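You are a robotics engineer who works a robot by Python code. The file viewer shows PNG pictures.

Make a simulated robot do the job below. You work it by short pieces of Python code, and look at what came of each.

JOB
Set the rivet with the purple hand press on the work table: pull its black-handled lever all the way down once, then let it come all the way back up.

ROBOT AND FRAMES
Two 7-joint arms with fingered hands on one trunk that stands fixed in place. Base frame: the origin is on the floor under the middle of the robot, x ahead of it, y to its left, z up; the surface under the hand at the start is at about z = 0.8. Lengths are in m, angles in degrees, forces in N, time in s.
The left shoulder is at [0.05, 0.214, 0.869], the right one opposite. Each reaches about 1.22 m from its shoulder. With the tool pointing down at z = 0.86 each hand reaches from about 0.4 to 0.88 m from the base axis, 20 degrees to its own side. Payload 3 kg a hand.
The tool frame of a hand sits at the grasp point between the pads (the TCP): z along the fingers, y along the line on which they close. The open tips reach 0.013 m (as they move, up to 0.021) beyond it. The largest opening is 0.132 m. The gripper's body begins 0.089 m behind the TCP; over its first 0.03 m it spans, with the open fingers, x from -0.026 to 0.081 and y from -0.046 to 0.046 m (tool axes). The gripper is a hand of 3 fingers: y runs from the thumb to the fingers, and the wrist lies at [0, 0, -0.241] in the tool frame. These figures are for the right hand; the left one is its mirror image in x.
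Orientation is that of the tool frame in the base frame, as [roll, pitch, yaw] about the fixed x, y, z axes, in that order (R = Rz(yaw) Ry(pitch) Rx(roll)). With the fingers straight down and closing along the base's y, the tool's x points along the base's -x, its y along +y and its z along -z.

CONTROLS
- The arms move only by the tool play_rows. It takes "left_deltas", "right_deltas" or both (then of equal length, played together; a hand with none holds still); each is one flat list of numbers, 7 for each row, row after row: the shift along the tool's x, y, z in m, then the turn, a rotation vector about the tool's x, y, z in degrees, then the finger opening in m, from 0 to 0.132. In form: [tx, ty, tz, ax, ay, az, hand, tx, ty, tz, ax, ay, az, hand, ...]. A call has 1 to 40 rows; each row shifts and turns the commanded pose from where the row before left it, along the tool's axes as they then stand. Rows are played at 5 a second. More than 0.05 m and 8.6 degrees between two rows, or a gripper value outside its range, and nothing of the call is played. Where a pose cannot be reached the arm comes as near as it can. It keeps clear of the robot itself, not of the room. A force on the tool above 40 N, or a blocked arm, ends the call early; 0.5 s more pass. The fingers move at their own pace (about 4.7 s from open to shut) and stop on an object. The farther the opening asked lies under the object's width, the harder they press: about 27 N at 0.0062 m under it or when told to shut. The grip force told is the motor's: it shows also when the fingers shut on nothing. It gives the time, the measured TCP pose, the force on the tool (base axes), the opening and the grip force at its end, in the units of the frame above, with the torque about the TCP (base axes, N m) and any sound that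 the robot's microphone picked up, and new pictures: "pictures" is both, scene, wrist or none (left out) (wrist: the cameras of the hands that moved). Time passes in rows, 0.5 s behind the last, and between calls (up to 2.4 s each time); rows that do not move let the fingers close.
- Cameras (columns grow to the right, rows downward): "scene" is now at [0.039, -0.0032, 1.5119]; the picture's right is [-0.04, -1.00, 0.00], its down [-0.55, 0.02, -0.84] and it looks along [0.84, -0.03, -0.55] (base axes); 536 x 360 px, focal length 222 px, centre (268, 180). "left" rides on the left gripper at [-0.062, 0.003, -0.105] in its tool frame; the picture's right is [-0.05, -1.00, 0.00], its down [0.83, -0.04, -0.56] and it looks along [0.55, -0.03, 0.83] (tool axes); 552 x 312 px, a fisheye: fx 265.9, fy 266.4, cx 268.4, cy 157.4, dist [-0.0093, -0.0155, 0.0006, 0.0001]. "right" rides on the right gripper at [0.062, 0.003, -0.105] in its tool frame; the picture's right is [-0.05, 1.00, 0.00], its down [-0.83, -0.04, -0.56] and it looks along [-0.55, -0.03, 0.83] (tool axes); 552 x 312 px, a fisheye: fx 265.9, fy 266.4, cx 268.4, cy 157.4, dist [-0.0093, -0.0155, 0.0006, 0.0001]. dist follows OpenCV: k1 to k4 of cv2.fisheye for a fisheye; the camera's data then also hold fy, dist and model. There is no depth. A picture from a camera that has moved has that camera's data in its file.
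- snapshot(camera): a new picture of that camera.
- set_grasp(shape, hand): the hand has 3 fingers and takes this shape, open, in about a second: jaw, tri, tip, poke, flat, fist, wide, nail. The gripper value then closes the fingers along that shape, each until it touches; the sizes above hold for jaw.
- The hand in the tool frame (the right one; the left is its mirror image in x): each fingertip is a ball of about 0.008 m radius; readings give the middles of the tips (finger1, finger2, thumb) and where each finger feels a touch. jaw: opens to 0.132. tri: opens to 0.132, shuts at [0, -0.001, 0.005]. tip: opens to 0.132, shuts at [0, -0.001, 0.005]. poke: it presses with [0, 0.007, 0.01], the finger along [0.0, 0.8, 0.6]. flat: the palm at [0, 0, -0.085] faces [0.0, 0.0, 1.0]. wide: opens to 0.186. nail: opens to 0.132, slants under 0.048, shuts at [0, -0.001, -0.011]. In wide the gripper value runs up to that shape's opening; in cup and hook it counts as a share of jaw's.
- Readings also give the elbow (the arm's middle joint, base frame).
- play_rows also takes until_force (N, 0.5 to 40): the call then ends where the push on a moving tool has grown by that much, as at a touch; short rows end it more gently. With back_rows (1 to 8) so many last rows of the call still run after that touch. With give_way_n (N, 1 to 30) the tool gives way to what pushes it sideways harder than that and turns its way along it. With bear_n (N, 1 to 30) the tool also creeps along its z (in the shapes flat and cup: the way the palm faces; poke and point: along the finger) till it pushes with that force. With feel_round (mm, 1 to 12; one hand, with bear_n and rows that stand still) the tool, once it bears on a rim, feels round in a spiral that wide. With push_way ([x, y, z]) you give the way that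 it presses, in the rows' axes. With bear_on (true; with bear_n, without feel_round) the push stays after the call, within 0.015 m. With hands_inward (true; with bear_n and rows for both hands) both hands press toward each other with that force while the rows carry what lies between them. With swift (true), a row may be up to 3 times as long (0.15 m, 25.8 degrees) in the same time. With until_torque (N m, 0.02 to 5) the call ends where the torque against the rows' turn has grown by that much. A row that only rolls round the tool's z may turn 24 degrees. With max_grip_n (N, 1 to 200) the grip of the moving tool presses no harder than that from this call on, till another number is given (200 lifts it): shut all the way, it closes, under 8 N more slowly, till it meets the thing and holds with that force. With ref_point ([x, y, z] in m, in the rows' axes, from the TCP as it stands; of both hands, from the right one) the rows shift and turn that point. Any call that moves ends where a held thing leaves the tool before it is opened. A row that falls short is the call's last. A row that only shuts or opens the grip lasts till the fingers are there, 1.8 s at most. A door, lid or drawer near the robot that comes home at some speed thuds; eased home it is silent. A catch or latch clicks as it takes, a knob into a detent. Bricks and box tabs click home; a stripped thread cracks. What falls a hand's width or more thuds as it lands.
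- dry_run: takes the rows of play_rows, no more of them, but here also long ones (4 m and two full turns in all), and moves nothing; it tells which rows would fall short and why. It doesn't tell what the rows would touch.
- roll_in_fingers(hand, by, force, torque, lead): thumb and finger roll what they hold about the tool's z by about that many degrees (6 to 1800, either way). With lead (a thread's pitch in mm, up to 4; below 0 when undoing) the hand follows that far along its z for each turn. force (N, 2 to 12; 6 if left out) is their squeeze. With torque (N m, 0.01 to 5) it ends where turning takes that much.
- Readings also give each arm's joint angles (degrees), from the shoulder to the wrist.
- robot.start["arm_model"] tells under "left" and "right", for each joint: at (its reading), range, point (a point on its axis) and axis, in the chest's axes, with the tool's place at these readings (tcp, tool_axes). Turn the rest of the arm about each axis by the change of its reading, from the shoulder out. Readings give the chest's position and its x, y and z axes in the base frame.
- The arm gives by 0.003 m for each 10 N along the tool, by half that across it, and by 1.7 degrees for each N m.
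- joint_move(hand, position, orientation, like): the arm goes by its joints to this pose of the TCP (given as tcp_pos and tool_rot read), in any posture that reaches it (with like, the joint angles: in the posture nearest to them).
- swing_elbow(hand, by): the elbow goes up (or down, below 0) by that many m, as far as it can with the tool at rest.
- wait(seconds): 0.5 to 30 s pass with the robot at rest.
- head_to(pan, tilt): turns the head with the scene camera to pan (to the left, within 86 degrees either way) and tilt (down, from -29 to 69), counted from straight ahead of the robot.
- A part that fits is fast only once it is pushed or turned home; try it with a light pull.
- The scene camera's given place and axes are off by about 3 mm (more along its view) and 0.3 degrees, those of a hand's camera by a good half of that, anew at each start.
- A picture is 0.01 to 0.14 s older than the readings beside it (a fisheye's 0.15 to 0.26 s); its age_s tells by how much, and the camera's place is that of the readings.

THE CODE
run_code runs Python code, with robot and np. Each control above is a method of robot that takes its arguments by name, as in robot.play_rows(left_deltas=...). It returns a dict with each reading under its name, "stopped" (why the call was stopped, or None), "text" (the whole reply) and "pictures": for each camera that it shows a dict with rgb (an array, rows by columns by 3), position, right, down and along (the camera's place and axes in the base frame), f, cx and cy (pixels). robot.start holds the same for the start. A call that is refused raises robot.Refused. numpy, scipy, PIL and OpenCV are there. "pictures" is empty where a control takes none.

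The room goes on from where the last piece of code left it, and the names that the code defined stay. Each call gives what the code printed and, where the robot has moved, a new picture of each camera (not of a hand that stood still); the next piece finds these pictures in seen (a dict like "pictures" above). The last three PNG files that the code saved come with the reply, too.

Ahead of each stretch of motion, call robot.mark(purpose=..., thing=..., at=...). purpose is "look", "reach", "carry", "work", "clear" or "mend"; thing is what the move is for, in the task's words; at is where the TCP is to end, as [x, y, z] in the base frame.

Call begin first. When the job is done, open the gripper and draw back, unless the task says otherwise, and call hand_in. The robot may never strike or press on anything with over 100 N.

Request:
begin()

```text
The code runs in /workdir/runs/start0.
t: 0.0
left_tcp_pos: [0.5589, 0.2135, 1.1588]
left_tool_rot: [180.0, -0.1, -180.0]
left_wrist_force: [-0.2, 0.1, 0.5]
left_ft_torque: [-0.06, -0.01, -0.02]
left_opening: 0.1318
left_grasp_force: 0.1
left_shape: jaw
left_fingertips: [[-0.0117, 0.0737, 0.0051], [0.0119, 0.0739, 0.0048], [0.0, -0.0752, 0.0039]]
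left_joint angles: [-0.6, 5.9, 0.4, 15.4, -0.7, 33.6, 90.3]
left_elbow: [0.3052, 0.2155, 1.4671]
right_tcp_pos: [0.559, -0.214, 1.159]
right_tool_rot: [-180.0, 0.0, 180.0]
right_wrist_force: [-0.5, 0.3, -0.9]
right_ft_torque: [-0.01, 0.02, -0.02]
right_opening: 0.132
right_grasp_force: 0.0
right_shape: jaw
right_fingertips: [[0.0121, 0.0744, 0.0048], [-0.0126, 0.0734, 0.0047], [-0.0003, -0.0749, 0.0045]]
right_joint angles: [0.4, 5.9, -0.2, 15.4, 0.5, 33.6, -90.2]
right_elbow: [0.3081, -0.2126, 1.4636]
chest position: [0.0, 0.0002, 0.9548]
chest axes: [[1.0, 0.0, 0.0], [0.0, 1.0, 0.0], [0.0, 0.0, 1.0]]
head pan, tilt: [-2.1, 33.1]
at 0 s; pictures: scene, right, left
```

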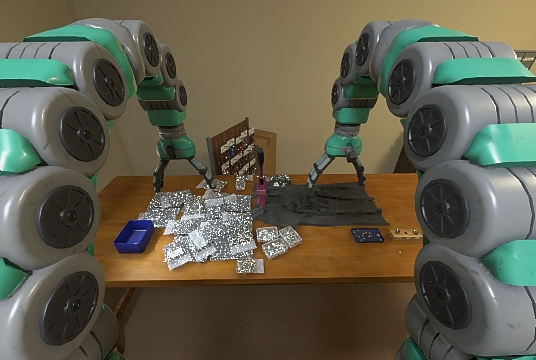

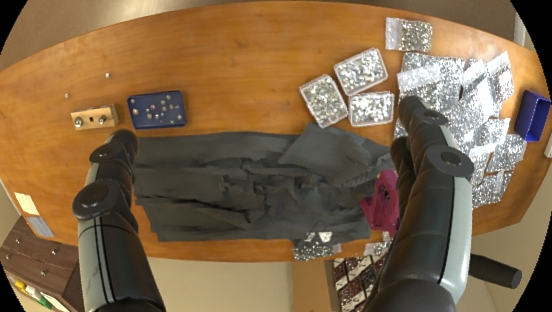

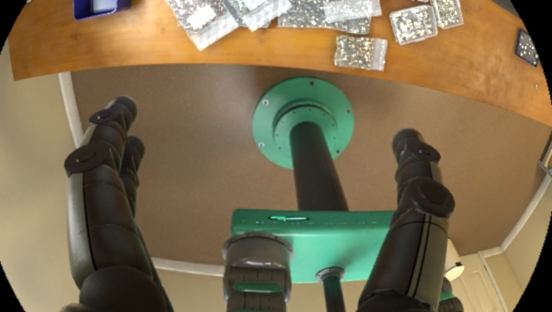

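```python
from PIL import Image
import cv2
print(robot.start.keys())
P=robot.start['pictures']
for k,v in P.items():
    print(k,{a:(b if a!='rgb' else b.shape) for a,b in v.items()})
def crop(rgb,box,s,name):
    im=Image.fromarray(rgb).crop(box); im=im.resize((im.width*s,im.height*s),Image.BICUBIC); im.save(name)
crop(P['scene']['rgb'],(200,110,330,240),8,'a.png')
crop(P['right']['rgb'],(330,130,552,312),5,'b.png')
crop(P['scene']['rgb'],(0,0,536,360),3,'c.png')
print(robot.start['arm_model'])
```

```text
dict_keys(['stopped', 'text', 't', 'left_tcp_pos', 'left_tool_rot', 'left_wrist_force', 'left_ft_torque', 'left_opening', 'left_grasp_force', 'left_shape', 'left_fingertips', 'left_joint angles', 'left_elbow', 'right_tcp_pos', 'right_tool_rot', 'right_wrist_force', 'right_ft_torque', 'right_opening', 'right_grasp_force', 'right_shape', 'right_fingertips', 'right_joint angles', 'right_elbow', 'chest position', 'chest axes', 'head pan, tilt', 'pictures', 'arm_model'])
scene {'position': array([ 0.039 , -0.0032,  1.5119]), 'right': array([-0.0364, -0.9993,  0.    ]), 'down': array([-0.5451,  0.0198, -0.8381]), 'along': array([ 0.8376, -0.0305, -0.5455]), 'f': 221.5, 'cx': 268.0, 'cy': 180.0, 'age_s': 0.025, 'rgb': (360, 536, 3)}
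right {'position': array([ 0.4966, -0.2105,  1.2644]), 'right': array([0.0501, 0.9987, 0.0012]), 'down': array([ 0.8309, -0.0424,  0.5547]), 'along': array([ 0.5541, -0.0268, -0.8321]), 'f': 265.9, 'cx': 268.4, 'cy': 157.4, 'fy': 266.4, 'dist': array([-0.0093, -0.0155,  0.0006,  0.0001]), 'model': 'fisheye', 'age_s': 0.204, 'rgb': (312, 552, 3)}
left {'position': array([0.6212, 0.2164, 1.264 ]), 'right': array([ 0.0514, -0.9987,  0.0019]), 'down': array([-0.8306, -0.0417,  0.5552]), 'along': array([-0.5543, -0.0301, -0.8318]), 'f': 265.9, 'cx': 268.4, 'cy': 157.4, 'fy': 266.4, 'dist': array([-0.0093, -0.0155,  0.0006,  0.0001]), 'model': 'fisheye', 'age_s': 0.172, 'rgb': (312, 552, 3)}
{'left': {'at': [-0.62, 5.9, 0.37, 15.4, -0.72, 33.56, 90.26], 'range': [[-141.0, 141.0], [-24.0, 37.0], [-36.0, 36.0], [-17.0, 37.0], [-164.0, 164.0], [-39.0, 39.0], [-172.0, 172.0]], 'point': [[0.05, 0.2138, -0.085], [0.0733, 0.2135, 0.1495], [0.1194, 0.2135, 0.2939], [0.3086, 0.2149, 0.513], [0.3831, 0.2145, 0.527], [0.5591, 0.2137, 0.4466], [0.5591, 0.2137, 0.3866]], 'axis': [[0.0, 0.0, 1.0], [0.0326, 2.9998, 0.0], [-1.9051, 0.0207, 0.6084], [0.0277, 3.9996, -0.0493], [-0.9827, 0.0045, -0.1854], [0.0138, 3.0, -0.0001], [0.0001, 0.0, 1.0]], 'slides': [False, False, False, False, False, False, False], 'tcp': [0.559, 0.2137, 0.2052], 'tool_axes': [[-1.0, 0.0, 0.0001], [0.0, 1.0, 0.0], [-0.0001, 0.0, -1.0]]}, 'right': {'at': [0.42, 5.9, -0.25, 15.4, 0.48, 33.56, -90.18], 'range': [[-141.0, 141.0], [-24.0, 37.0], [-36.0, 36.0], [-17.0, 37.0], [-164.0, 164.0], [-39.0, 39.0], [-172.0, 172.0]], 'point': [[0.05, -0.2137, -0.085], [0.0733, -0.2139, 0.1495], [0.1194, -0.2139, 0.2939], [0.3086, -0.213, 0.513], [0.383, -0.2132, 0.527], [0.559, -0.2138, 0.4465], [0.559, -0.2138, 0.3865]], 'axis': [[0.0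, 0.0, -1.0], [0.022, 2.9999, 0.0], [1.9052, -0.014, -0.6082], [0.0188, 3.9998, -0.033], [0.9827, -0.0031, 0.1853], [0.0094, 3.0, 0.0002], [-0.0001, 0.0001, -1.0]], 'slides': [False, False, False, False, False, False, False], 'tcp': [0.559, -0.2138, 0.2052], 'tool_axes': [[-1.0, 0.0, 0.0001], [0.0, 1.0, 0.0001], [-0.0001, 0.0001, -1.0]]}}
at 0 s; pictures: a.png, b.png, c.png
```

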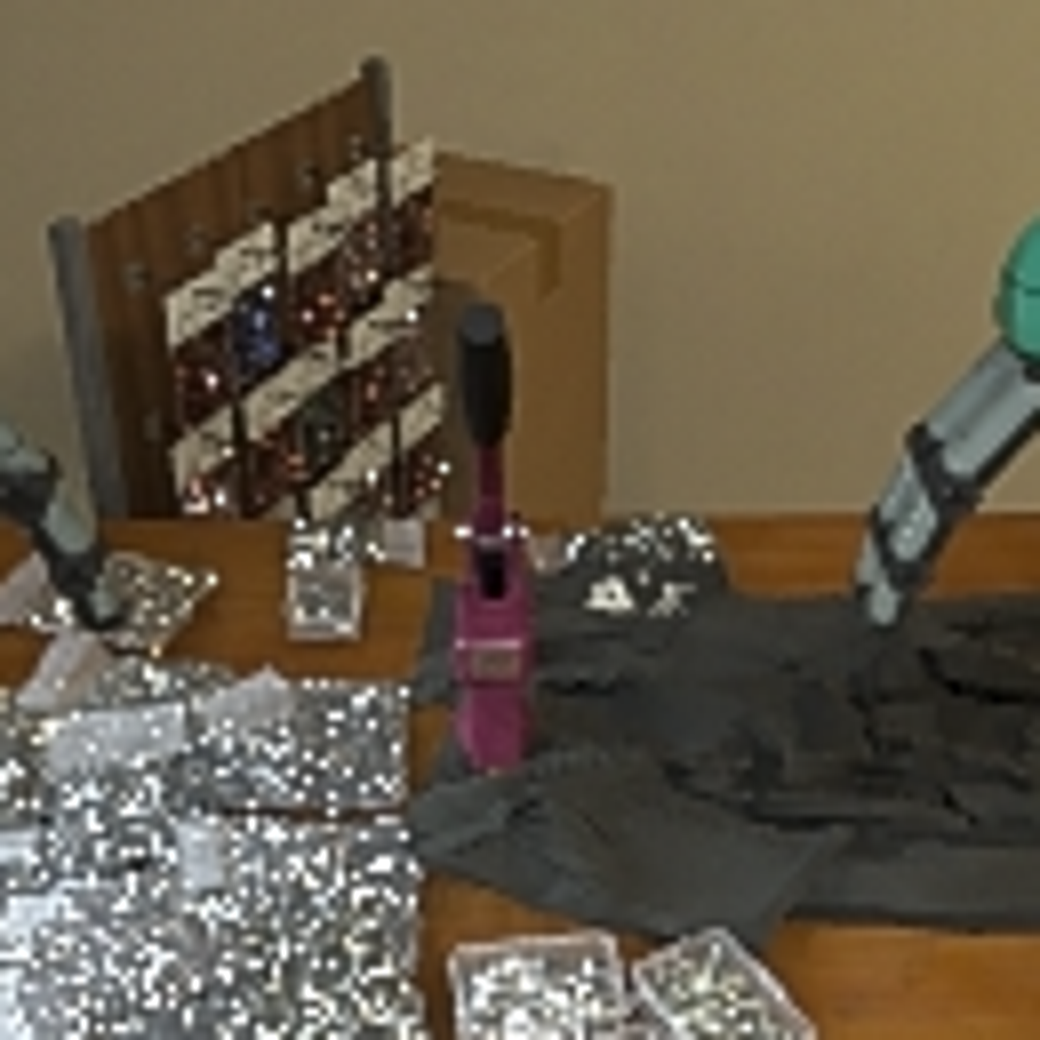

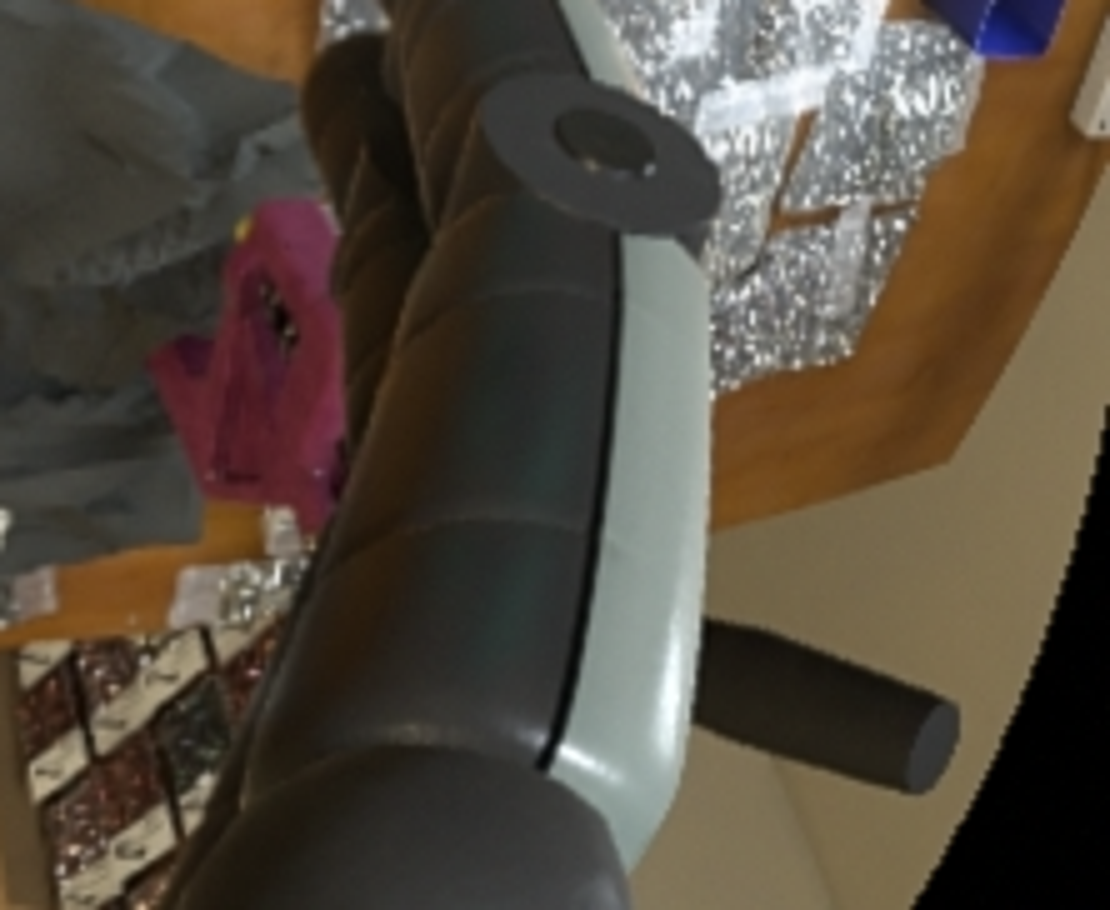

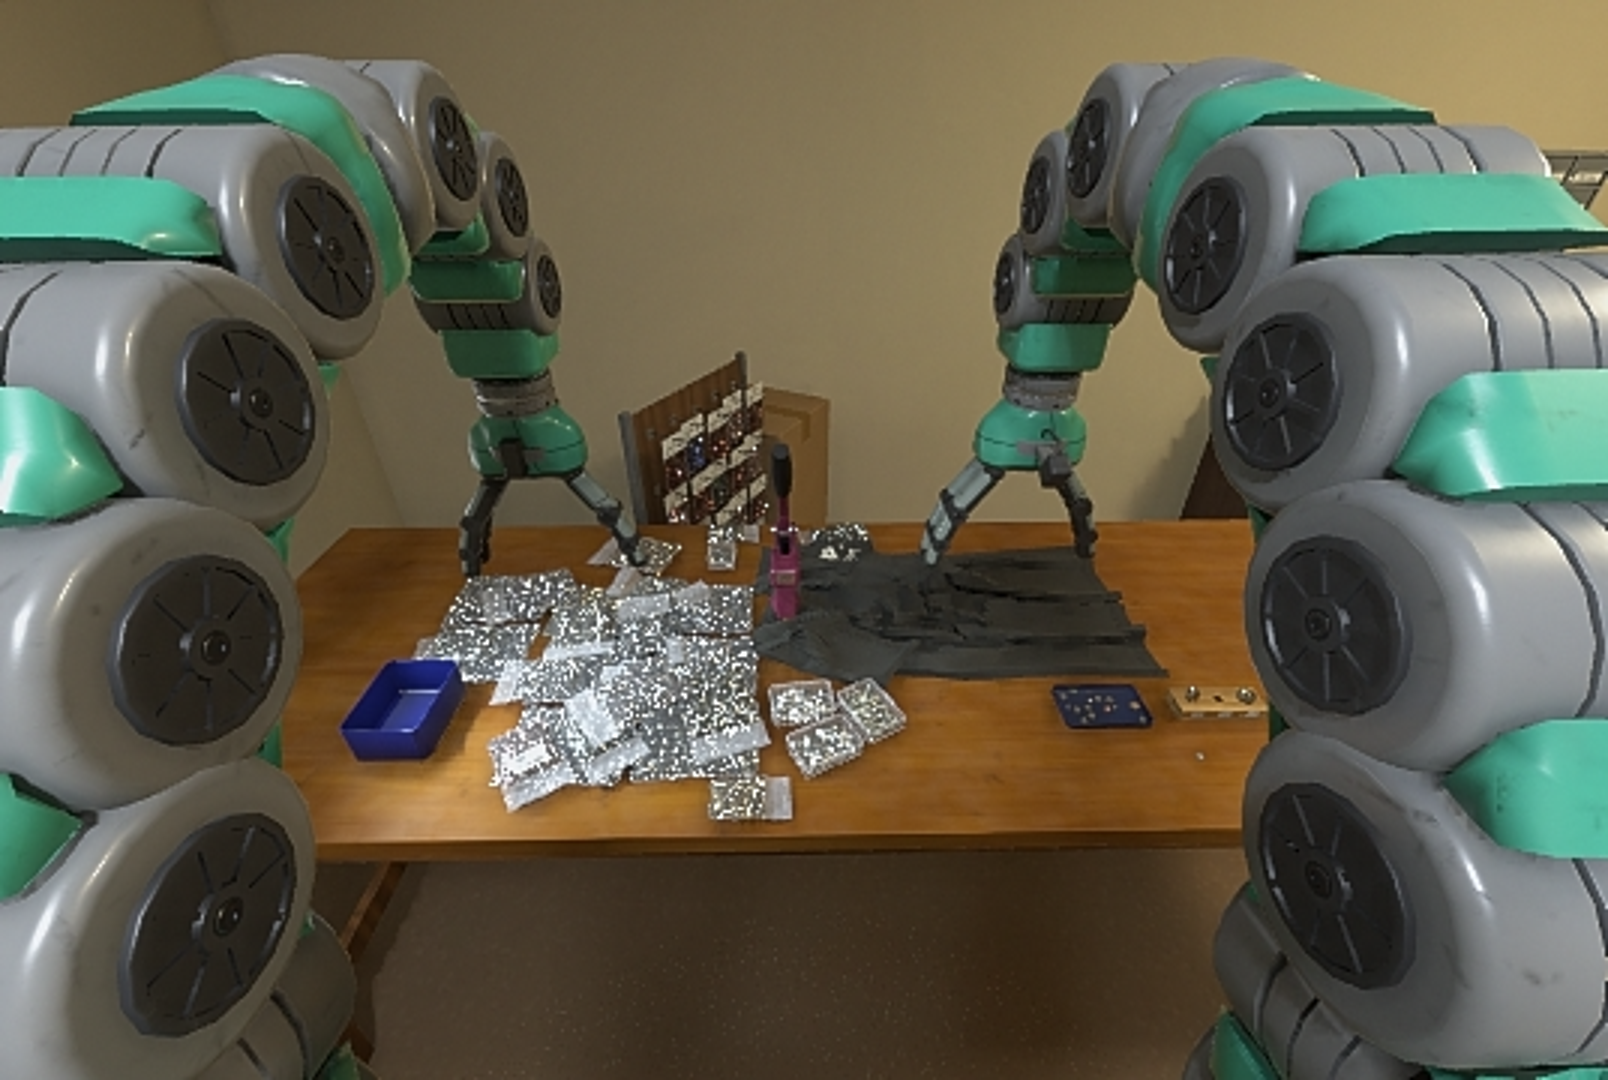

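```python
from scipy.spatial.transform import Rotation as Rot
def ray(c,u,v):
    if 'dist' in c and c.get('model')=='fisheye':
        K=np.array([[c['f'],0,c['cx']],[0,c['fy'],c['cy']],[0,0,1.]])
        xd=(u-c['cx'])/c['f']; yd=(v-c['cy'])/c['fy']; rd=np.hypot(xd,yd); k=c['dist']; th=rd
        for i in range(20):
            th=rd/(1+k[0]*th**2+k[1]*th**4+k[2]*th**6+k[3]*th**8)
        d=np.array([np.sin(th)*xd/max(rd,1e-9),np.sin(th)*yd/max(rd,1e-9),np.cos(th)])
    else:
        d=np.array([(u-c['cx'])/c['f'],(v-c['cy'])/c['f'],1.]); d/=np.linalg.norm(d)
    w=d[0]*c['right']+d[1]*c['down']+d[2]*c['along']
    return np.array(c['position']),w/np.linalg.norm(w)
def proj(c,p):
    q=np.array(p)-c['position']; x,y,z=q@c['right'],q@c['down'],q@c['along']
    if c.get('model')=='fisheye':
        r=np.hypot(x,y); th=np.arctan2(r,z); k=c['dist']; rd=th*(1+k[0]*th**2+k[1]*th**4+k[2]*th**6+k[3]*th**8)
        return np.array([c['cx']+c['f']*rd*x/max(r,1e-9),c['cy']+c['fy']*rd*y/max(r,1e-9)])
    return np.array([c['cx']+c['f']*x/z,c['cy']+c['f']*y/z])
def tri(*rays):
    A=np.zeros((3,3));b=np.zeros(3)
    for o,d in rays:
        M=np.eye(3)-np.outer(d,d);A+=M;b+=M@o
    p=np.linalg.solve(A,b)
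    return p,[float(np.linalg.norm(np.cross(p-o,d))) for o,d in rays]
def onplane(r,ax,val):
    o,d=r; return o+d*(val-o[ax])/d[ax]
np.set_printoptions(precision=4,suppress=True)
S0,R0=P['scene'],P['right']
print('tip',tri(ray(S0,260.1,150.6),ray(R0,516.6,279)))
print('pivot?',tri(ray(S0,265,176.5),ray(R0,394,225)))
print('rivet?',tri(ray(S0,261.5,206.5),ray(R0,378.3,176)))
print('bag',tri(ray(S0,236.5,273.3),ray(R0,432,23)))
print('tray',tri(ray(S0,1152/3,726/3),ray(R0,128,96)))
for n,(u,v) in dict(tip=(516.6,279),grip=(471,262),a=(394,225),b=(372,225),c=(360,203),d=(388,171),e=(392,236)).items():
    print(n,onplane(ray(R0,u,v),1,0.0))
ims=[robot.snapshot(camera='right')['pictures']['right']['rgb'].astype(float) for i in range(4)]
Ra=np.mean(ims,0)
ims=[robot.snapshot(camera='scene')['pictures']['scene']['rgb'].astype(float) for i in range(4)]
Sa=np.mean(ims,0)
def gam(a,g=0.7): return (255*(np.clip(a,0,255)/255)**g).astype(np.uint8)
crop(gam(Ra),(345,155,425,250),11,'a.png')
crop(gam(Sa),(235,140,290,220),13,'b.png')
```

```text
tip (array([ 0.6684, -0.0016,  1.213 ]), [0.0009190769094780378, 0.0009190769094781256])
pivot? (array([ 0.8138, -0.0216,  1.0139]), [0.009630848642426418, 0.009630848642426106])
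rivet? (array([ 0.8221, -0.0015,  0.8595]), [0.0012075339077486254, 0.0012075339077487045])
bag (array([0.5135, 0.0899, 0.8172]), [0.0004336438013360494, 0.0004336438013360027])
tray (array([ 0.6398, -0.4975,  0.808 ]), [0.0003679815514792491, 0.00036798155147937364])
tip [0.6702 0.     1.2134]
grip [0.7186 0.     1.1535]
a [0.8493 0.     0.9725]
b [0.9385 0.     0.8908]
c [0.9597 0.     0.7954]
d [0.7854 0.     0.8938]
e [0.8719 0.     0.9799]
at 0 s; pictures: a.png, b.png
```

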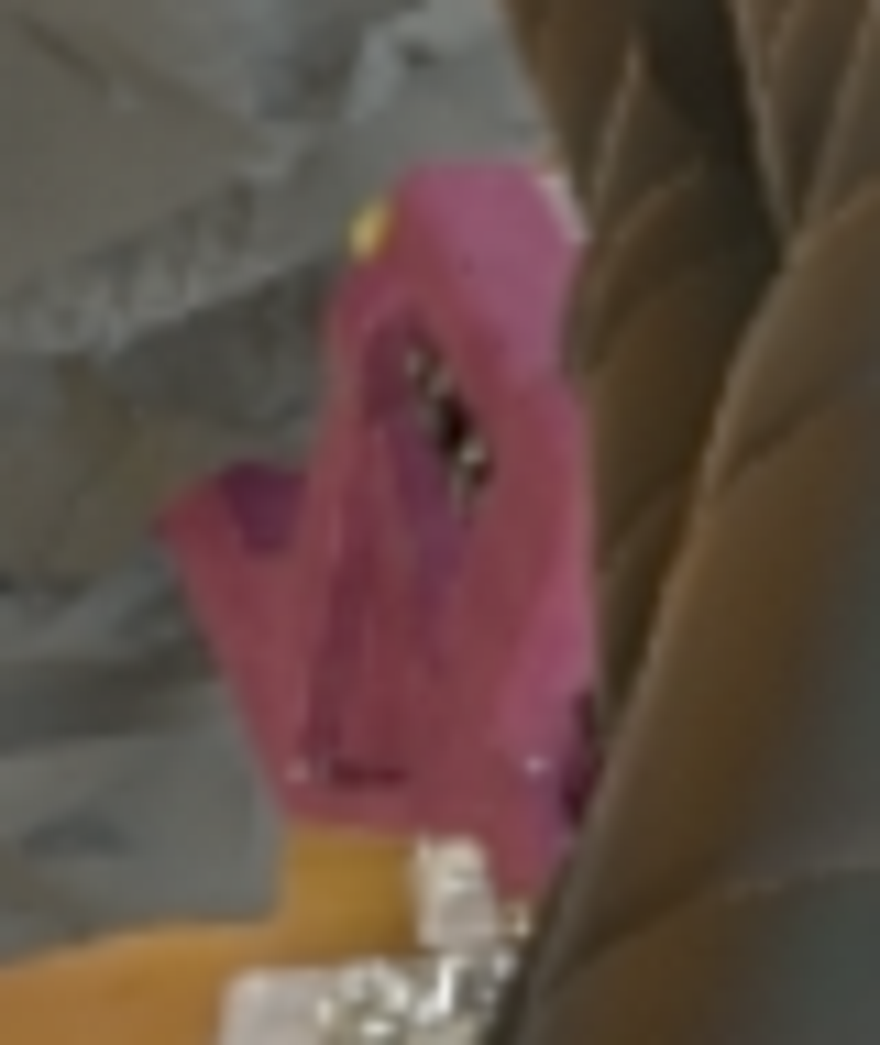

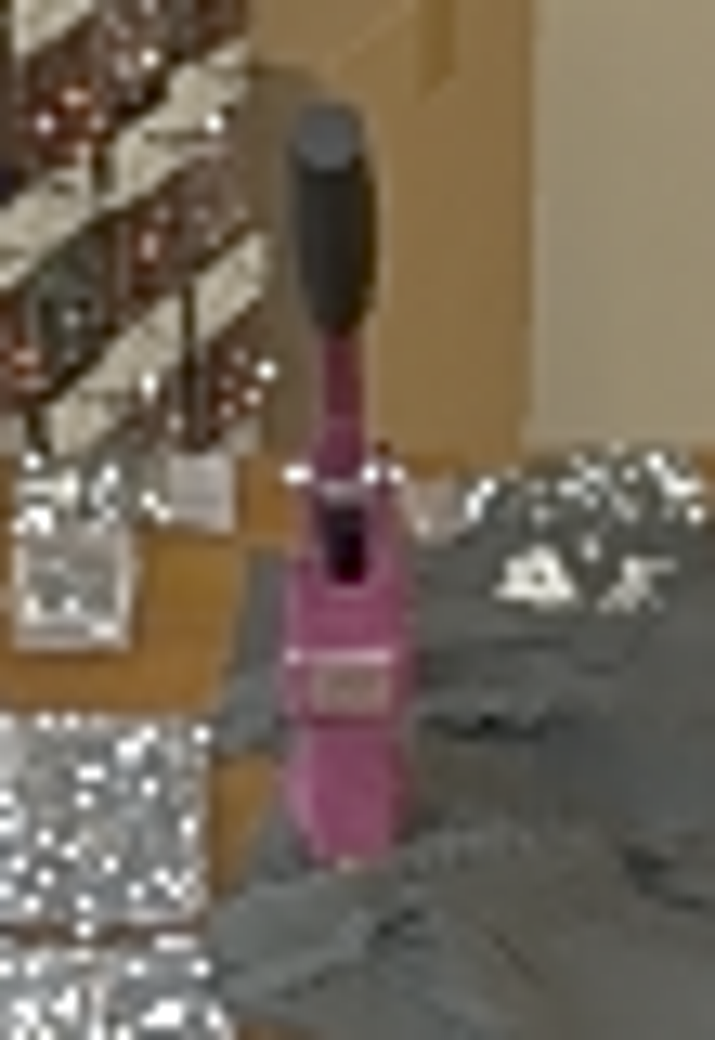

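```python
Rdown=np.diag([-1.,1,-1])
def Rp(deg):  # tool z leans forward (+x) by deg
    return Rot.from_euler('y',-deg,degrees=True).as_matrix()@Rdown
def rows_from(p0,R0_,poses):
    out=[];p=np.array(p0,float);R=R0_
    for q,Q,g in poses:
        out+=list(R.T@(np.array(q)-p))+list(Rot.from_matrix(R.T@Q).as_rotvec(degrees=True))+[g]
        p=np.array(q,float);R=Q
    return [float(x) for x in out]
def pose(r): return np.array(r['right_tcp_pos']),Rot.from_euler('xyz',r['right_tool_rot'],degrees=True).as_matrix()
p0,Rs=pose(robot.start)
print(Rp(30)[:,2])
piv=np.array([0.85,0,0.99]);rad=0.245
def lev(a,r=None,pv=None):
    pv=piv if pv is None else pv; r=rad if r is None else r
    return pv+r*np.array([-np.cos(np.radians(a)),0,np.sin(np.radians(a))])
for s in (-30,-20,-10,0,10):
    poses=[(lev(a),Rp(s+51-a),0.03) for a in np.arange(51,-35,-8)]
    r=robot.dry_run(right_deltas=rows_from(p0,Rs,poses))
    print(s,r['text'])
```

```text
[ 0.5    0.    -0.866]
-30 right hand would fall short: row 1, 2, 3 (row 1: joint 6 at its end (1 is at the shoulder); short by 0.196 m and 23.0 degrees; another posture of the arm reaches the last pose)
right fingertips at the last pose, as now bent (base frame): [[0.632, 0.074, 0.859], [0.647, 0.074, 0.877], [0.639, -0.075, 0.868]]
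-20 right hand would fall short: row 1, 2, 3 (row 1: joint 6 at its end (1 is at the shoulder); short by 0.179 m and 14.0 degrees; another posture of the arm reaches the last pose)
right fingertips at the last pose, as now bent (base frame): [[0.634, 0.074, 0.858], [0.646, 0.074, 0.879], [0.639, -0.075, 0.869]]
-10 right hand would fall short: row 1, 2, 11 (row 1: joint 6 at its end (1 is at the shoulder); short by 0.15 m and 6.0 degrees; no clear posture reaches the last pose from here; it does with the tool turned by [-5.0, 0.0, -14.0] degrees about the base axes)
right fingertips at the last pose, as now bent (base frame): [[0.636, 0.074, 0.858], [0.644, 0.074, 0.881], [0.639, -0.075, 0.87]]
0 right hand would fall short: row 1, 9, 10, 11 (row 1: joint 6 at its end (1 is at the shoulder); short by 0.095 m and 0.0 degrees; no clear posture reaches the last pose from here; it does with the tool turned by [-3.0, 0.0, -15.0] degrees about the base axes)
right fingertips at the last pose, as now bent (base frame): [[0.638, 0.074, 0.859], [0.643, 0.074, 0.882], [0.64, -0.075, 0.871]]
10 right hand would fall short: row 8, 9, 10, 11 (row 8: joint 4 at its end (1 is at the shoulder); short by 0.011 m and 3.0 degrees; another posture of the arm reaches the last pose)
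right fingertips at the last pose, as now bent (base frame): [[0.64, 0.074, 0.859], [0.64, 0.074, 0.883], [0.639, -0.075, 0.871]]
at 0 s; pictures: scene
```

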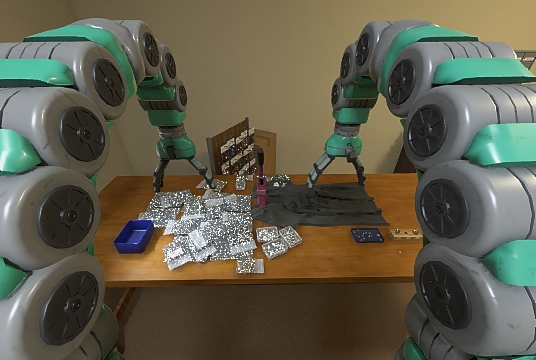

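```python
from scipy.optimize import least_squares
AM=robot.start['arm_model']['right']; chest=np.array(robot.start['chest position'])
at=np.array(AM['at']);rng=np.array(AM['range']);pts=np.array(AM['point']);axs=np.array(AM['axis'])
def fk(q,allp=False):
    R=np.eye(3);t=np.zeros(3);js=[]
    for i in range(7):
        js.append(R@pts[i]+t+chest)
        Ri=Rot.from_rotvec(axs[i]*np.radians(q[i]-at[i])).as_matrix()
        t=t+R@(pts[i]-Ri@pts[i]);R=R@Ri
    p=R@np.array(AM['tcp'])+t+chest;T=R@np.array(AM['tool_axes']).T
    return (p,T,js) if allp else (p,T)
def ik(p,T,q0):
    mid=rng.mean(1);half=(rng[:,1]-rng[:,0])/2
    def f(q):
        a,B=fk(q);return np.r_[(a-p)*100,Rot.from_matrix(B.T@T).as_rotvec()*30,0.05*((q-mid)/half)**3]
    s=least_squares(f,np.clip(q0,rng[:,0]+.01,rng[:,1]-.01),bounds=(rng[:,0],rng[:,1]))
    return s.x,np.linalg.norm(s.fun[:3])/100
np.set_printoptions(precision=3,suppress=True,linewidth=150)
for s in (0,5,10,15):
    q=at.copy();print('s',s)
    for a in (51,40,20,10,0,-10,-20):
        q,e=ik(lev(a),Rp(s+51-a),q);print(a,q.round(1),round(e,3))
for s,k in ((5,1),(8,1),(12,0.7),(12,0.5),(15,0.5)):
    poses=[(np.array([0.6,-0.12,1.21]),Rp(s),0.1),(lev(51,0.31),Rp(s+5),0.1)]+[(lev(a),Rp(s+k*(51-a)),0.03) for a in np.arange(51,-35,-8)]
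    r=robot.dry_run(right_deltas=rows_from(p0,Rs,poses))
    print(s,k,r['text'].split('\n')[0])
```

```text
s 0
51 [-18.2  12.6  -0.1   4.6   0.1  39.  -71.7] 0.032
40 [-21.4  11.    0.    8.3  -4.1  34.4 -69.9] 0.0
20 [-26.1   7.8  -2.9  20.2 -12.7  16.3 -54.2] 0.0
10 [-21.4   8.4 -12.8  23.4  -4.6   8.5 -46.6] 0.0
0 [-11.2   9.1 -19.   26.1  42.1   0.3 -87.9] 0.0
-10 [-14.6  13.3 -16.2  27.2  39.6  -8.7 -86.1] 0.0
-20 [-14.3  17.6 -15.4  26.7  40.3 -15.7 -86.2] 0.0
s 5
51 [-19.1  12.8  -0.    3.9  -1.8  39.  -71.8] 0.02
40 [-22.4   9.9  -0.1  10.5  -5.9  31.2 -68.7] 0.0
20 [-23.    7.5  -7.2  21.2  -7.9  13.6 -53.1] 0.0
10 [-21.2   8.5 -16.6  24.3  -5.9   6.  -38.5] 0.0
0 [-13.2  10.  -17.7  26.9  40.7  -3.2 -87.3] 0.0
-10 [-15.4  14.4 -15.9  27.6  39.6 -11.7 -85.2] 0.0
-20 [-14.   18.6 -15.9  26.6  41.3 -18.2 -85.7] 0.0
s 10
51 [-20.   13.1  -0.1   3.2  -3.7  39.  -71.9] 0.007
40 [-23.1   9.   -0.4  12.3  -7.6  28.1 -67. ] 0.0
20 [-21.8   7.3 -10.5  22.2  -6.2  11.  -49.8] 0.0
10 [-17.8   8.  -21.8  24.6   4.    4.3 -41.1] 0.0
0 [-14.7  10.9 -17.   27.5  39.9  -6.5 -86.2] 0.0
-10 [-15.8  15.4 -15.8  27.8  40.2 -14.6 -84.5] 0.0
-20 [-13.2  19.6 -16.6  26.3  42.6 -20.5 -85.4] 0.0
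s 15
51 [-21.   12.4  -0.1   4.4  -5.6  37.1 -71.6] 0.0
40 [-23.9   8.2  -0.8  14.1  -9.5  25.1 -64.7] 0.0
20 [-21.7   7.4 -13.5  23.2  -7.8   8.4 -42.9] 0.0
10 [-11.6   7.7 -19.   26.4  43.   -0.3 -89.4] 0.0
0 [-15.8  12.  -16.5  28.   39.7  -9.7 -85.2] 0.0
-10 [-15.8  16.5 -16.1  27.8  41.1 -17.3 -83.8] 0.0
-20 [-12.   20.6 -17.5  25.9  44.1 -22.6 -85.6] 0.0
5 1 right hand would fall short: row 2, 3, 11, 12, 13 (row 2: joint 6 at its end (1 is at the shoulder); short by 0.009 m and 0.0 degrees; no clear posture reaches the last pose from here; it does with the tool turned by [-1.0, 0.0, -15.0] degrees about the base axes)
8 1 right hand would fall short: row 3, 10, 11, 12, 13 (row 3: joint 6 at its end (1 is at the shoulder); short by 0.007 m and 1.0 degrees; no clear posture reaches the last pose from here; it does with the tool turned by [-1.0, 0.0, -15.0] degrees about the base axes)
12 0.7 right hand would fall short: row 13 (row 13: joint 4 at its end (1 is at the shoulder); short by 0.031 m and 5.0 degrees; no clear posture reaches the last pose from here; it does with the tool turned by [-6.0, 0.0, -14.0] degrees about the base axes)
12 0.5 every row is in reach
15 0.5 every row is in reach
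at 0 s; pictures: scene
```

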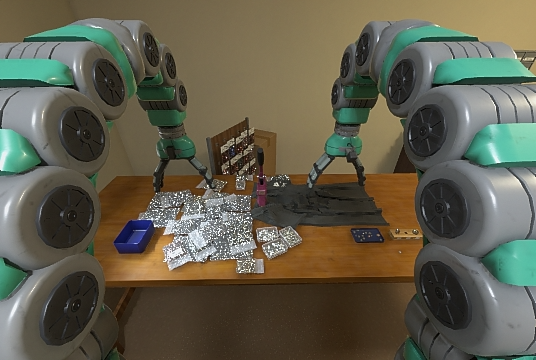

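```python
cmd={'p':p0.copy(),'R':Rs.copy()}
def play(poses,**kw):
    r=robot.play_rows(right_deltas=rows_from(cmd['p'],cmd['R'],poses),**kw)
    if r['stopped']:
        cmd['p'],cmd['R']=pose(r)
    else:
        cmd['p'],cmd['R']=np.array(poses[-1][0],float),poses[-1][1]
    return r
def show(r):
    print('\n'.join(l for l in r['text'].split('\n') if not l.startswith(('left','chest','head'))))
robot.mark(purpose='reach',thing='black handle of the press lever',at=[0.698,0.0,1.177])
w1=np.array([0.573,-0.14,1.178])
poses=[(p0+(w1-p0)*t,Rp(6*t),0.132) for t in (0.2,0.5,0.8,1.0)]
r=play(poses);show(r)
R1=robot.snapshot(camera='right')['pictures']['right']
crop(gam(R1['rgb']),(290,120,500,312),6,'a.png')
```

```text
t: 1.3
right_tcp_pos: [0.5739, -0.1382, 1.1779]
right_tool_rot: [-179.7, 5.9, -180.0]
right_wrist_force: [0.1, 0.6, -0.7]
right_ft_torque: [0.01, 0.01, 0.02]
right_opening: 0.132
right_grasp_force: 0.1
right_shape: jaw
right_fingertips: [[0.0121, 0.0744, 0.0048], [-0.0126, 0.0734, 0.0047], [-0.0003, -0.0749, 0.0045]]
right_joint angles: [-4.0, 5.4, -2.8, 15.2, 4.7, 32.3, -83.4]
right_elbow: [0.2953, -0.1677, 1.4725]
right joints allow a turn about the tool's z of: [270.0, -100.0]
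at 1 s; pictures: scene, right, a.png
```

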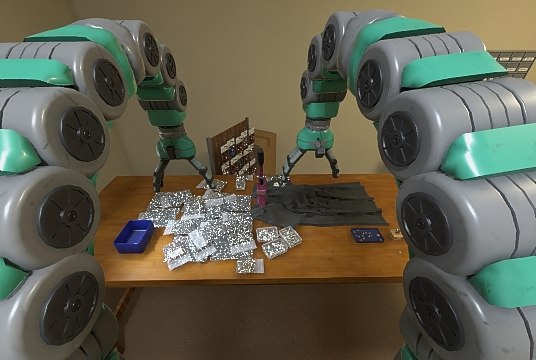

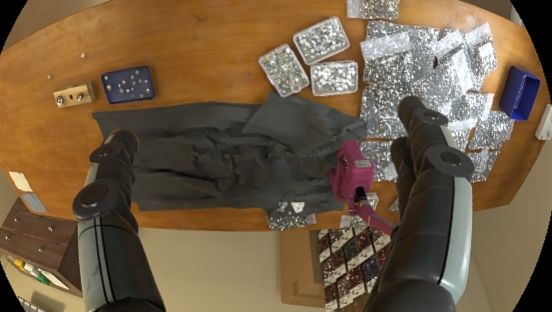

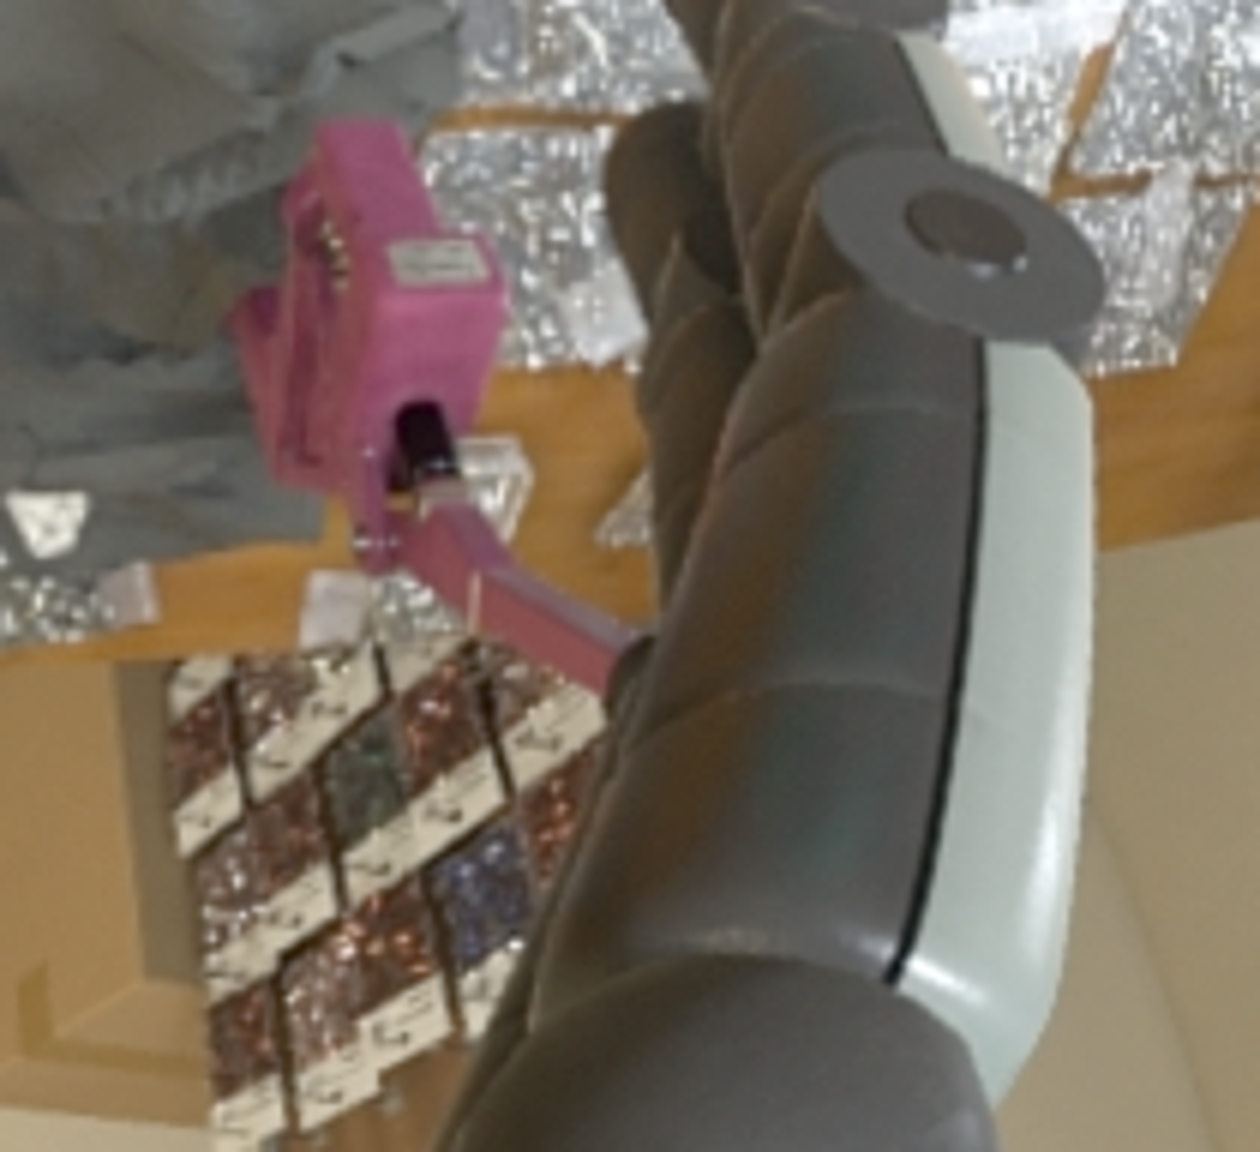

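```python
np.set_printoptions(precision=4)
print('bolt',tri(ray(S0,264.6,176.5),ray(R1,350.8,210.8),ray(R0,391.8,238.2)))
print('bolt',tri(ray(S0,264.6,176.5),ray(R1,350.8,210.8)))
print('label',tri(ray(S0,235+350/13,140+690/13),ray(R1,290+438/6,120+260/6)))
print('handle low',tri(ray(S0,235+338/13,140+325/13),ray(R1,290+635/6,120+678/6)))
print('ram top',tri(ray(S0,235+343/13,140+495/13),ray(R1,290+440/6,120+490/6)))
for n,(u,v) in dict(bend=(495,590),top_front=(445,295),nose=(355,120),foot=(230,315),back=(275,480)).items():
    print(n,onplane(ray(R1,290+u/6,120+v/6),1,0.0),onplane(ray(R1,290+u/6,120+v/6),1,-0.025))
for (u,v) in ((770,632),(750,735),(945,697),(910,793),(705,620),(695,712)):
    print(onplane(ray(R0,330+u/5,130+v/5),1,-0.002))
```

```text
bolt (array([ 0.8433, -0.0171,  1.0071]), [0.0010120407077168375, 0.0021863872633182554, 0.0012058609428424445])
bolt (array([ 0.8383, -0.0174,  1.0109]), [0.001290354837923435, 0.0012903548379234833])
label (array([ 0.7622, -0.0039,  0.9803]), [0.0019059268851556836, 0.0019059268851556912])
handle low (array([ 0.7435, -0.0032,  1.1215]), [0.0025093944771976667, 0.002509394477197948])
ram top (array([ 0.8072, -0.0041,  1.0213]), [0.00033410311163832075, 0.00033410311163819655])
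bend [0.8025 0.     1.0576] [ 0.7469 -0.025   1.0978]
top_front [0.7728 0.     0.9846] [ 0.7226 -0.025   1.0382]
nose [0.7852 0.     0.891 ] [ 0.7327 -0.025   0.9618]
foot [0.9783 0.     0.7707] [ 0.8902 -0.025   0.8638]
back [0.9705 0.     0.8741] [ 0.8838 -0.025   0.9481]
[ 0.6943 -0.002   1.1643]
[ 0.7138 -0.002   1.1777]
[ 0.6607 -0.002   1.2085]
[ 0.679  -0.002   1.2177]
[ 0.7105 -0.002   1.1476]
[ 0.7271 -0.002   1.1616]
at 1 s; pictures: none, as the robot has not moved
```

```python
piv=np.array([0.842,-0.001,1.009]);rad=0.235;a0=49.7
G=lev(a0);print(G)
B=[cmd['p'].copy(),np.array([0.585,-0.02,1.2]),np.array([0.60,-0.001,1.21]),G]
def bez(t): return (1-t)**3*B[0]+3*(1-t)**2*t*B[1]+3*(1-t)*t*t*B[2]+t**3*B[3]
ts=[0.04,0.11,0.2,0.31,0.44,0.58,0.71,0.82,0.91,0.97,1.0]
poses=[(bez(t),Rp(6+11*t),0.132-0.062*t) for t in ts]
d=robot.dry_run(right_deltas=rows_from(cmd['p'],cmd['R'],poses+[(lev(a),Rp(17+0.4*(a0-a)),0.03) for a in np.arange(45,-30,-5)]));print(d['text'])
if 'every row' in d['text']:
    robot.mark(purpose='reach',thing='black handle of the press lever',at=[float(x) for x in G])
    r=play(poses);show(r)
    R2=robot.snapshot(camera='right')['pictures']['right']
    crop(gam(R2['rgb']),(130,50,420,312),4,'a.png')
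    print(proj(R2,[0.669,-0.001,1.213]),proj(R2,piv),proj(R2,G))
```

```text
[ 0.69   -0.001   1.1882]
every row is in reach
right fingertips at the last pose, as now bent (base frame): [[0.624, 0.073, 0.898], [0.641, 0.073, 0.915], [0.632, -0.076, 0.907]]
t: 4.0
right_tcp_pos: [0.6909, -0.0001, 1.1887]
right_tool_rot: [179.8, 16.9, 179.9]
right_wrist_force: [-0.5, -0.3, -0.5]
right_ft_torque: [0.04, -0.02, 0.01]
right_opening: 0.0691
right_grasp_force: 0.0
right_shape: jaw
right_fingertips: [[0.0121, 0.0422, 0.0048], [-0.0123, 0.0419, 0.005], [-0.0001, -0.0435, 0.0035]]
right_joint angles: [-7.5, 11.4, -7.4, 7.6, 7.3, 32.7, -70.1]
right_elbow: [0.3761, -0.085, 1.4253]
right joints allow a turn about the tool's z of: [240.0, -100.0]
[261.3392 153.2064] [270.3436 120.5892] [264.5088 141.6794]
at 4 s; pictures: scene, right, a.png
```

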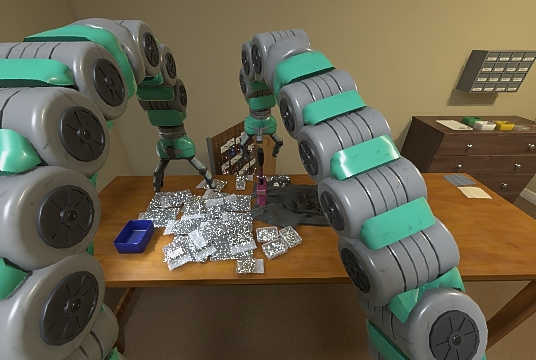

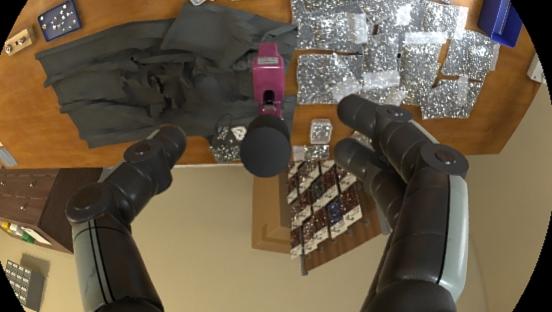

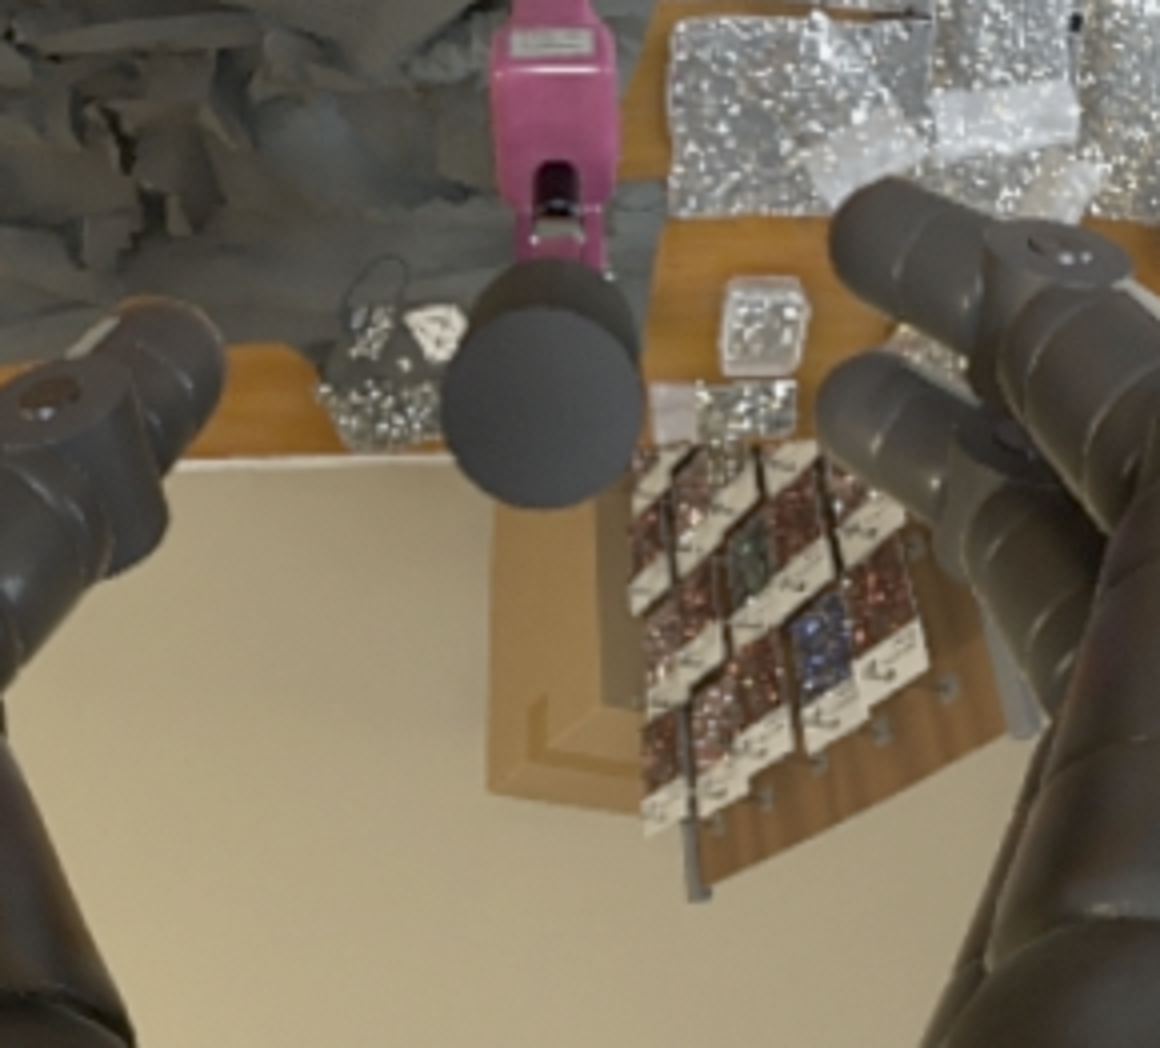

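```python
print('tip',tri(ray(S0,260.1,150.6),ray(R0,516.6,279),ray(R2,265.6,152)))
print('label',tri(ray(R2,130+552/4,50+43/4),ray(R1,290+438/6,120+260/6)))
robot.mark(purpose='reach',thing='black handle of the press lever',at=[float(x) for x in G])
r=play([(G,Rp(17),0.0)]*2);show(r)
R3=robot.snapshot(camera='right')['pictures']['right']
crop(gam(R3['rgb']),(170,30,370,230),5,'a.png')
```

```text
tip (array([ 0.6691, -0.0006,  1.2126]), [0.0012652054319020048, 0.001058587943789695, 0.0010322189052427845])
label (array([0.7698, 0.0002, 0.9745]), [0.00015575219161737404, 0.00015575219161772478])
t: 7.2
right_tcp_pos: [0.6919, 0.0004, 1.1877]
right_tool_rot: [179.8, 16.9, 179.9]
right_wrist_force: [-0.4, -1.1, -0.9]
right_mean force: [-0.15, -0.15, 0.05]
right_ft_torque: [0.01, -0.05, 0.04]
right_opening: 0.013
right_grasp_force: 18.7
right_shape: jaw
right_fingertips: [[0.0122, 0.0087, 0.005], [-0.0119, 0.0149, 0.005], [0.0001, -0.0143, 0.0033]]
right_touch: [[0.0067, 0.0068, 0.0034], [-0.009, 0.0109, 0.0066], [-0.001, -0.0079, 0.0033]]
right_joint angles: [-7.5, 11.3, -7.4, 7.8, 7.4, 32.5, -70.2]
right_elbow: [0.3739, -0.0834, 1.4239]
right joints allow a turn about the tool's z of: [240.0, -100.0]
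at 7 s; pictures: scene, right, a.png
```

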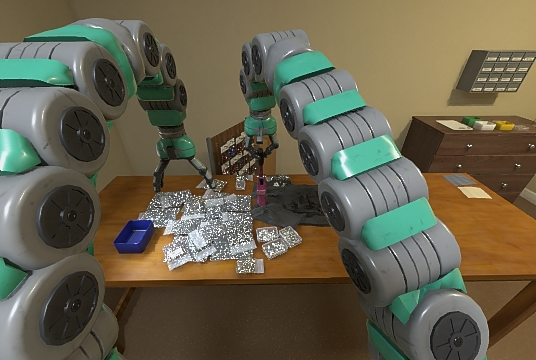

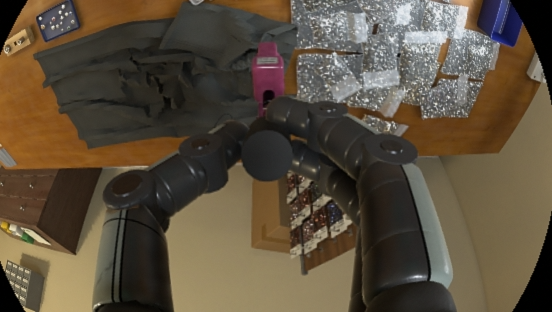

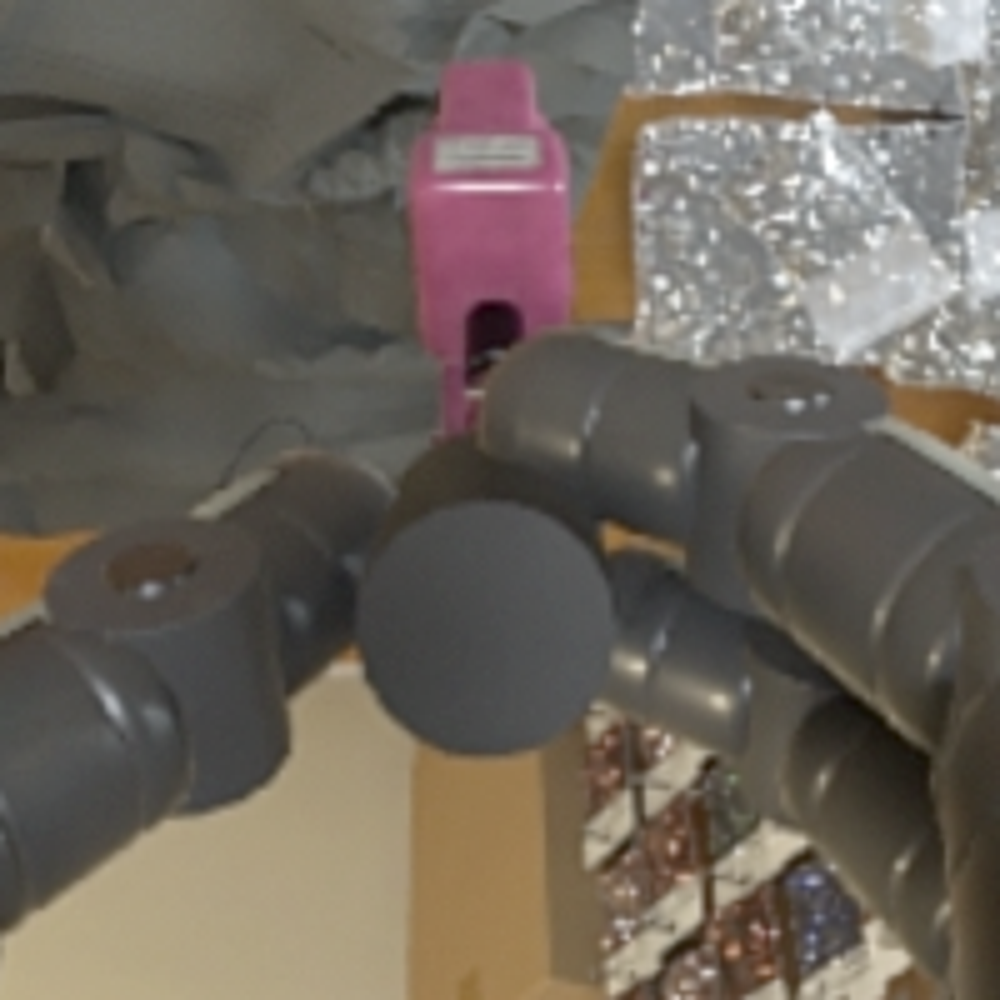

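```python
K=0.55
def arcpose(a,g=0.0): return (lev(a),Rp(17+K*(a0-a)),g)
def state(r):
    p=np.array(r['right_tcp_pos'])-piv;a=np.degrees(np.arctan2(p[2],-p[0]));rr=np.hypot(p[0],p[2])
    F=np.array(r.get('right_mean force',r['right_wrist_force']));ar=np.radians(a)
    er=np.array([-np.cos(ar),0,np.sin(ar)]);et=np.array([np.sin(ar),0,np.cos(ar)])
    print('angle %.1f r %.4f  F_up %.1f F_rad %.1f Fy %.1f'%(a,rr,F@et,F@er,F[1]));return a,rr,F@et,F@er
robot.mark(purpose='work',thing='pull the press lever down',at=[float(x) for x in lev(26)])
r=play([arcpose(a) for a in np.linspace(a0,26,13)[1:]],until_force=22);show(r);state(r)
c=robot.snapshot(camera='right')['pictures']['right']
crop(gam(c['rgb']),(170,50,370,250),5,'a.png')
print(proj(c,[0.7698,0.0002,0.9745]))
```

```text
t: 11.7
right_tcp_pos: [0.6313, -0.0003, 1.1141]
right_tool_rot: [179.8, 30.8, 180.0]
right_wrist_force: [8.4, 1.8, 3.7]
right_ft_torque: [0.09, -0.28, 0.11]
right_opening: 0.0131
right_grasp_force: 27.0
right_shape: jaw
right_fingertips: [[0.0123, 0.0071, 0.0036], [-0.0115, 0.0154, 0.0033], [-0.0003, -0.0133, 0.0034]]
right_touch: [[0.0064, 0.0063, 0.0021], [-0.0099, 0.0107, 0.0041], [-0.0012, -0.0076, 0.002]]
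right_joint angles: [-14.6, 3.8, -10.7, 22.1, 11.6, 16.8, -70.6]
right_elbow: [0.2515, -0.0602, 1.4331]
right joints allow a turn about the tool's z of: [260.0, -130.0]
angle 26.5 r 0.2355  F_up 7.1 F_rad -5.9 Fy 1.8
[269.7474  95.2502]
at 12 s; pictures: scene, right, a.png
```

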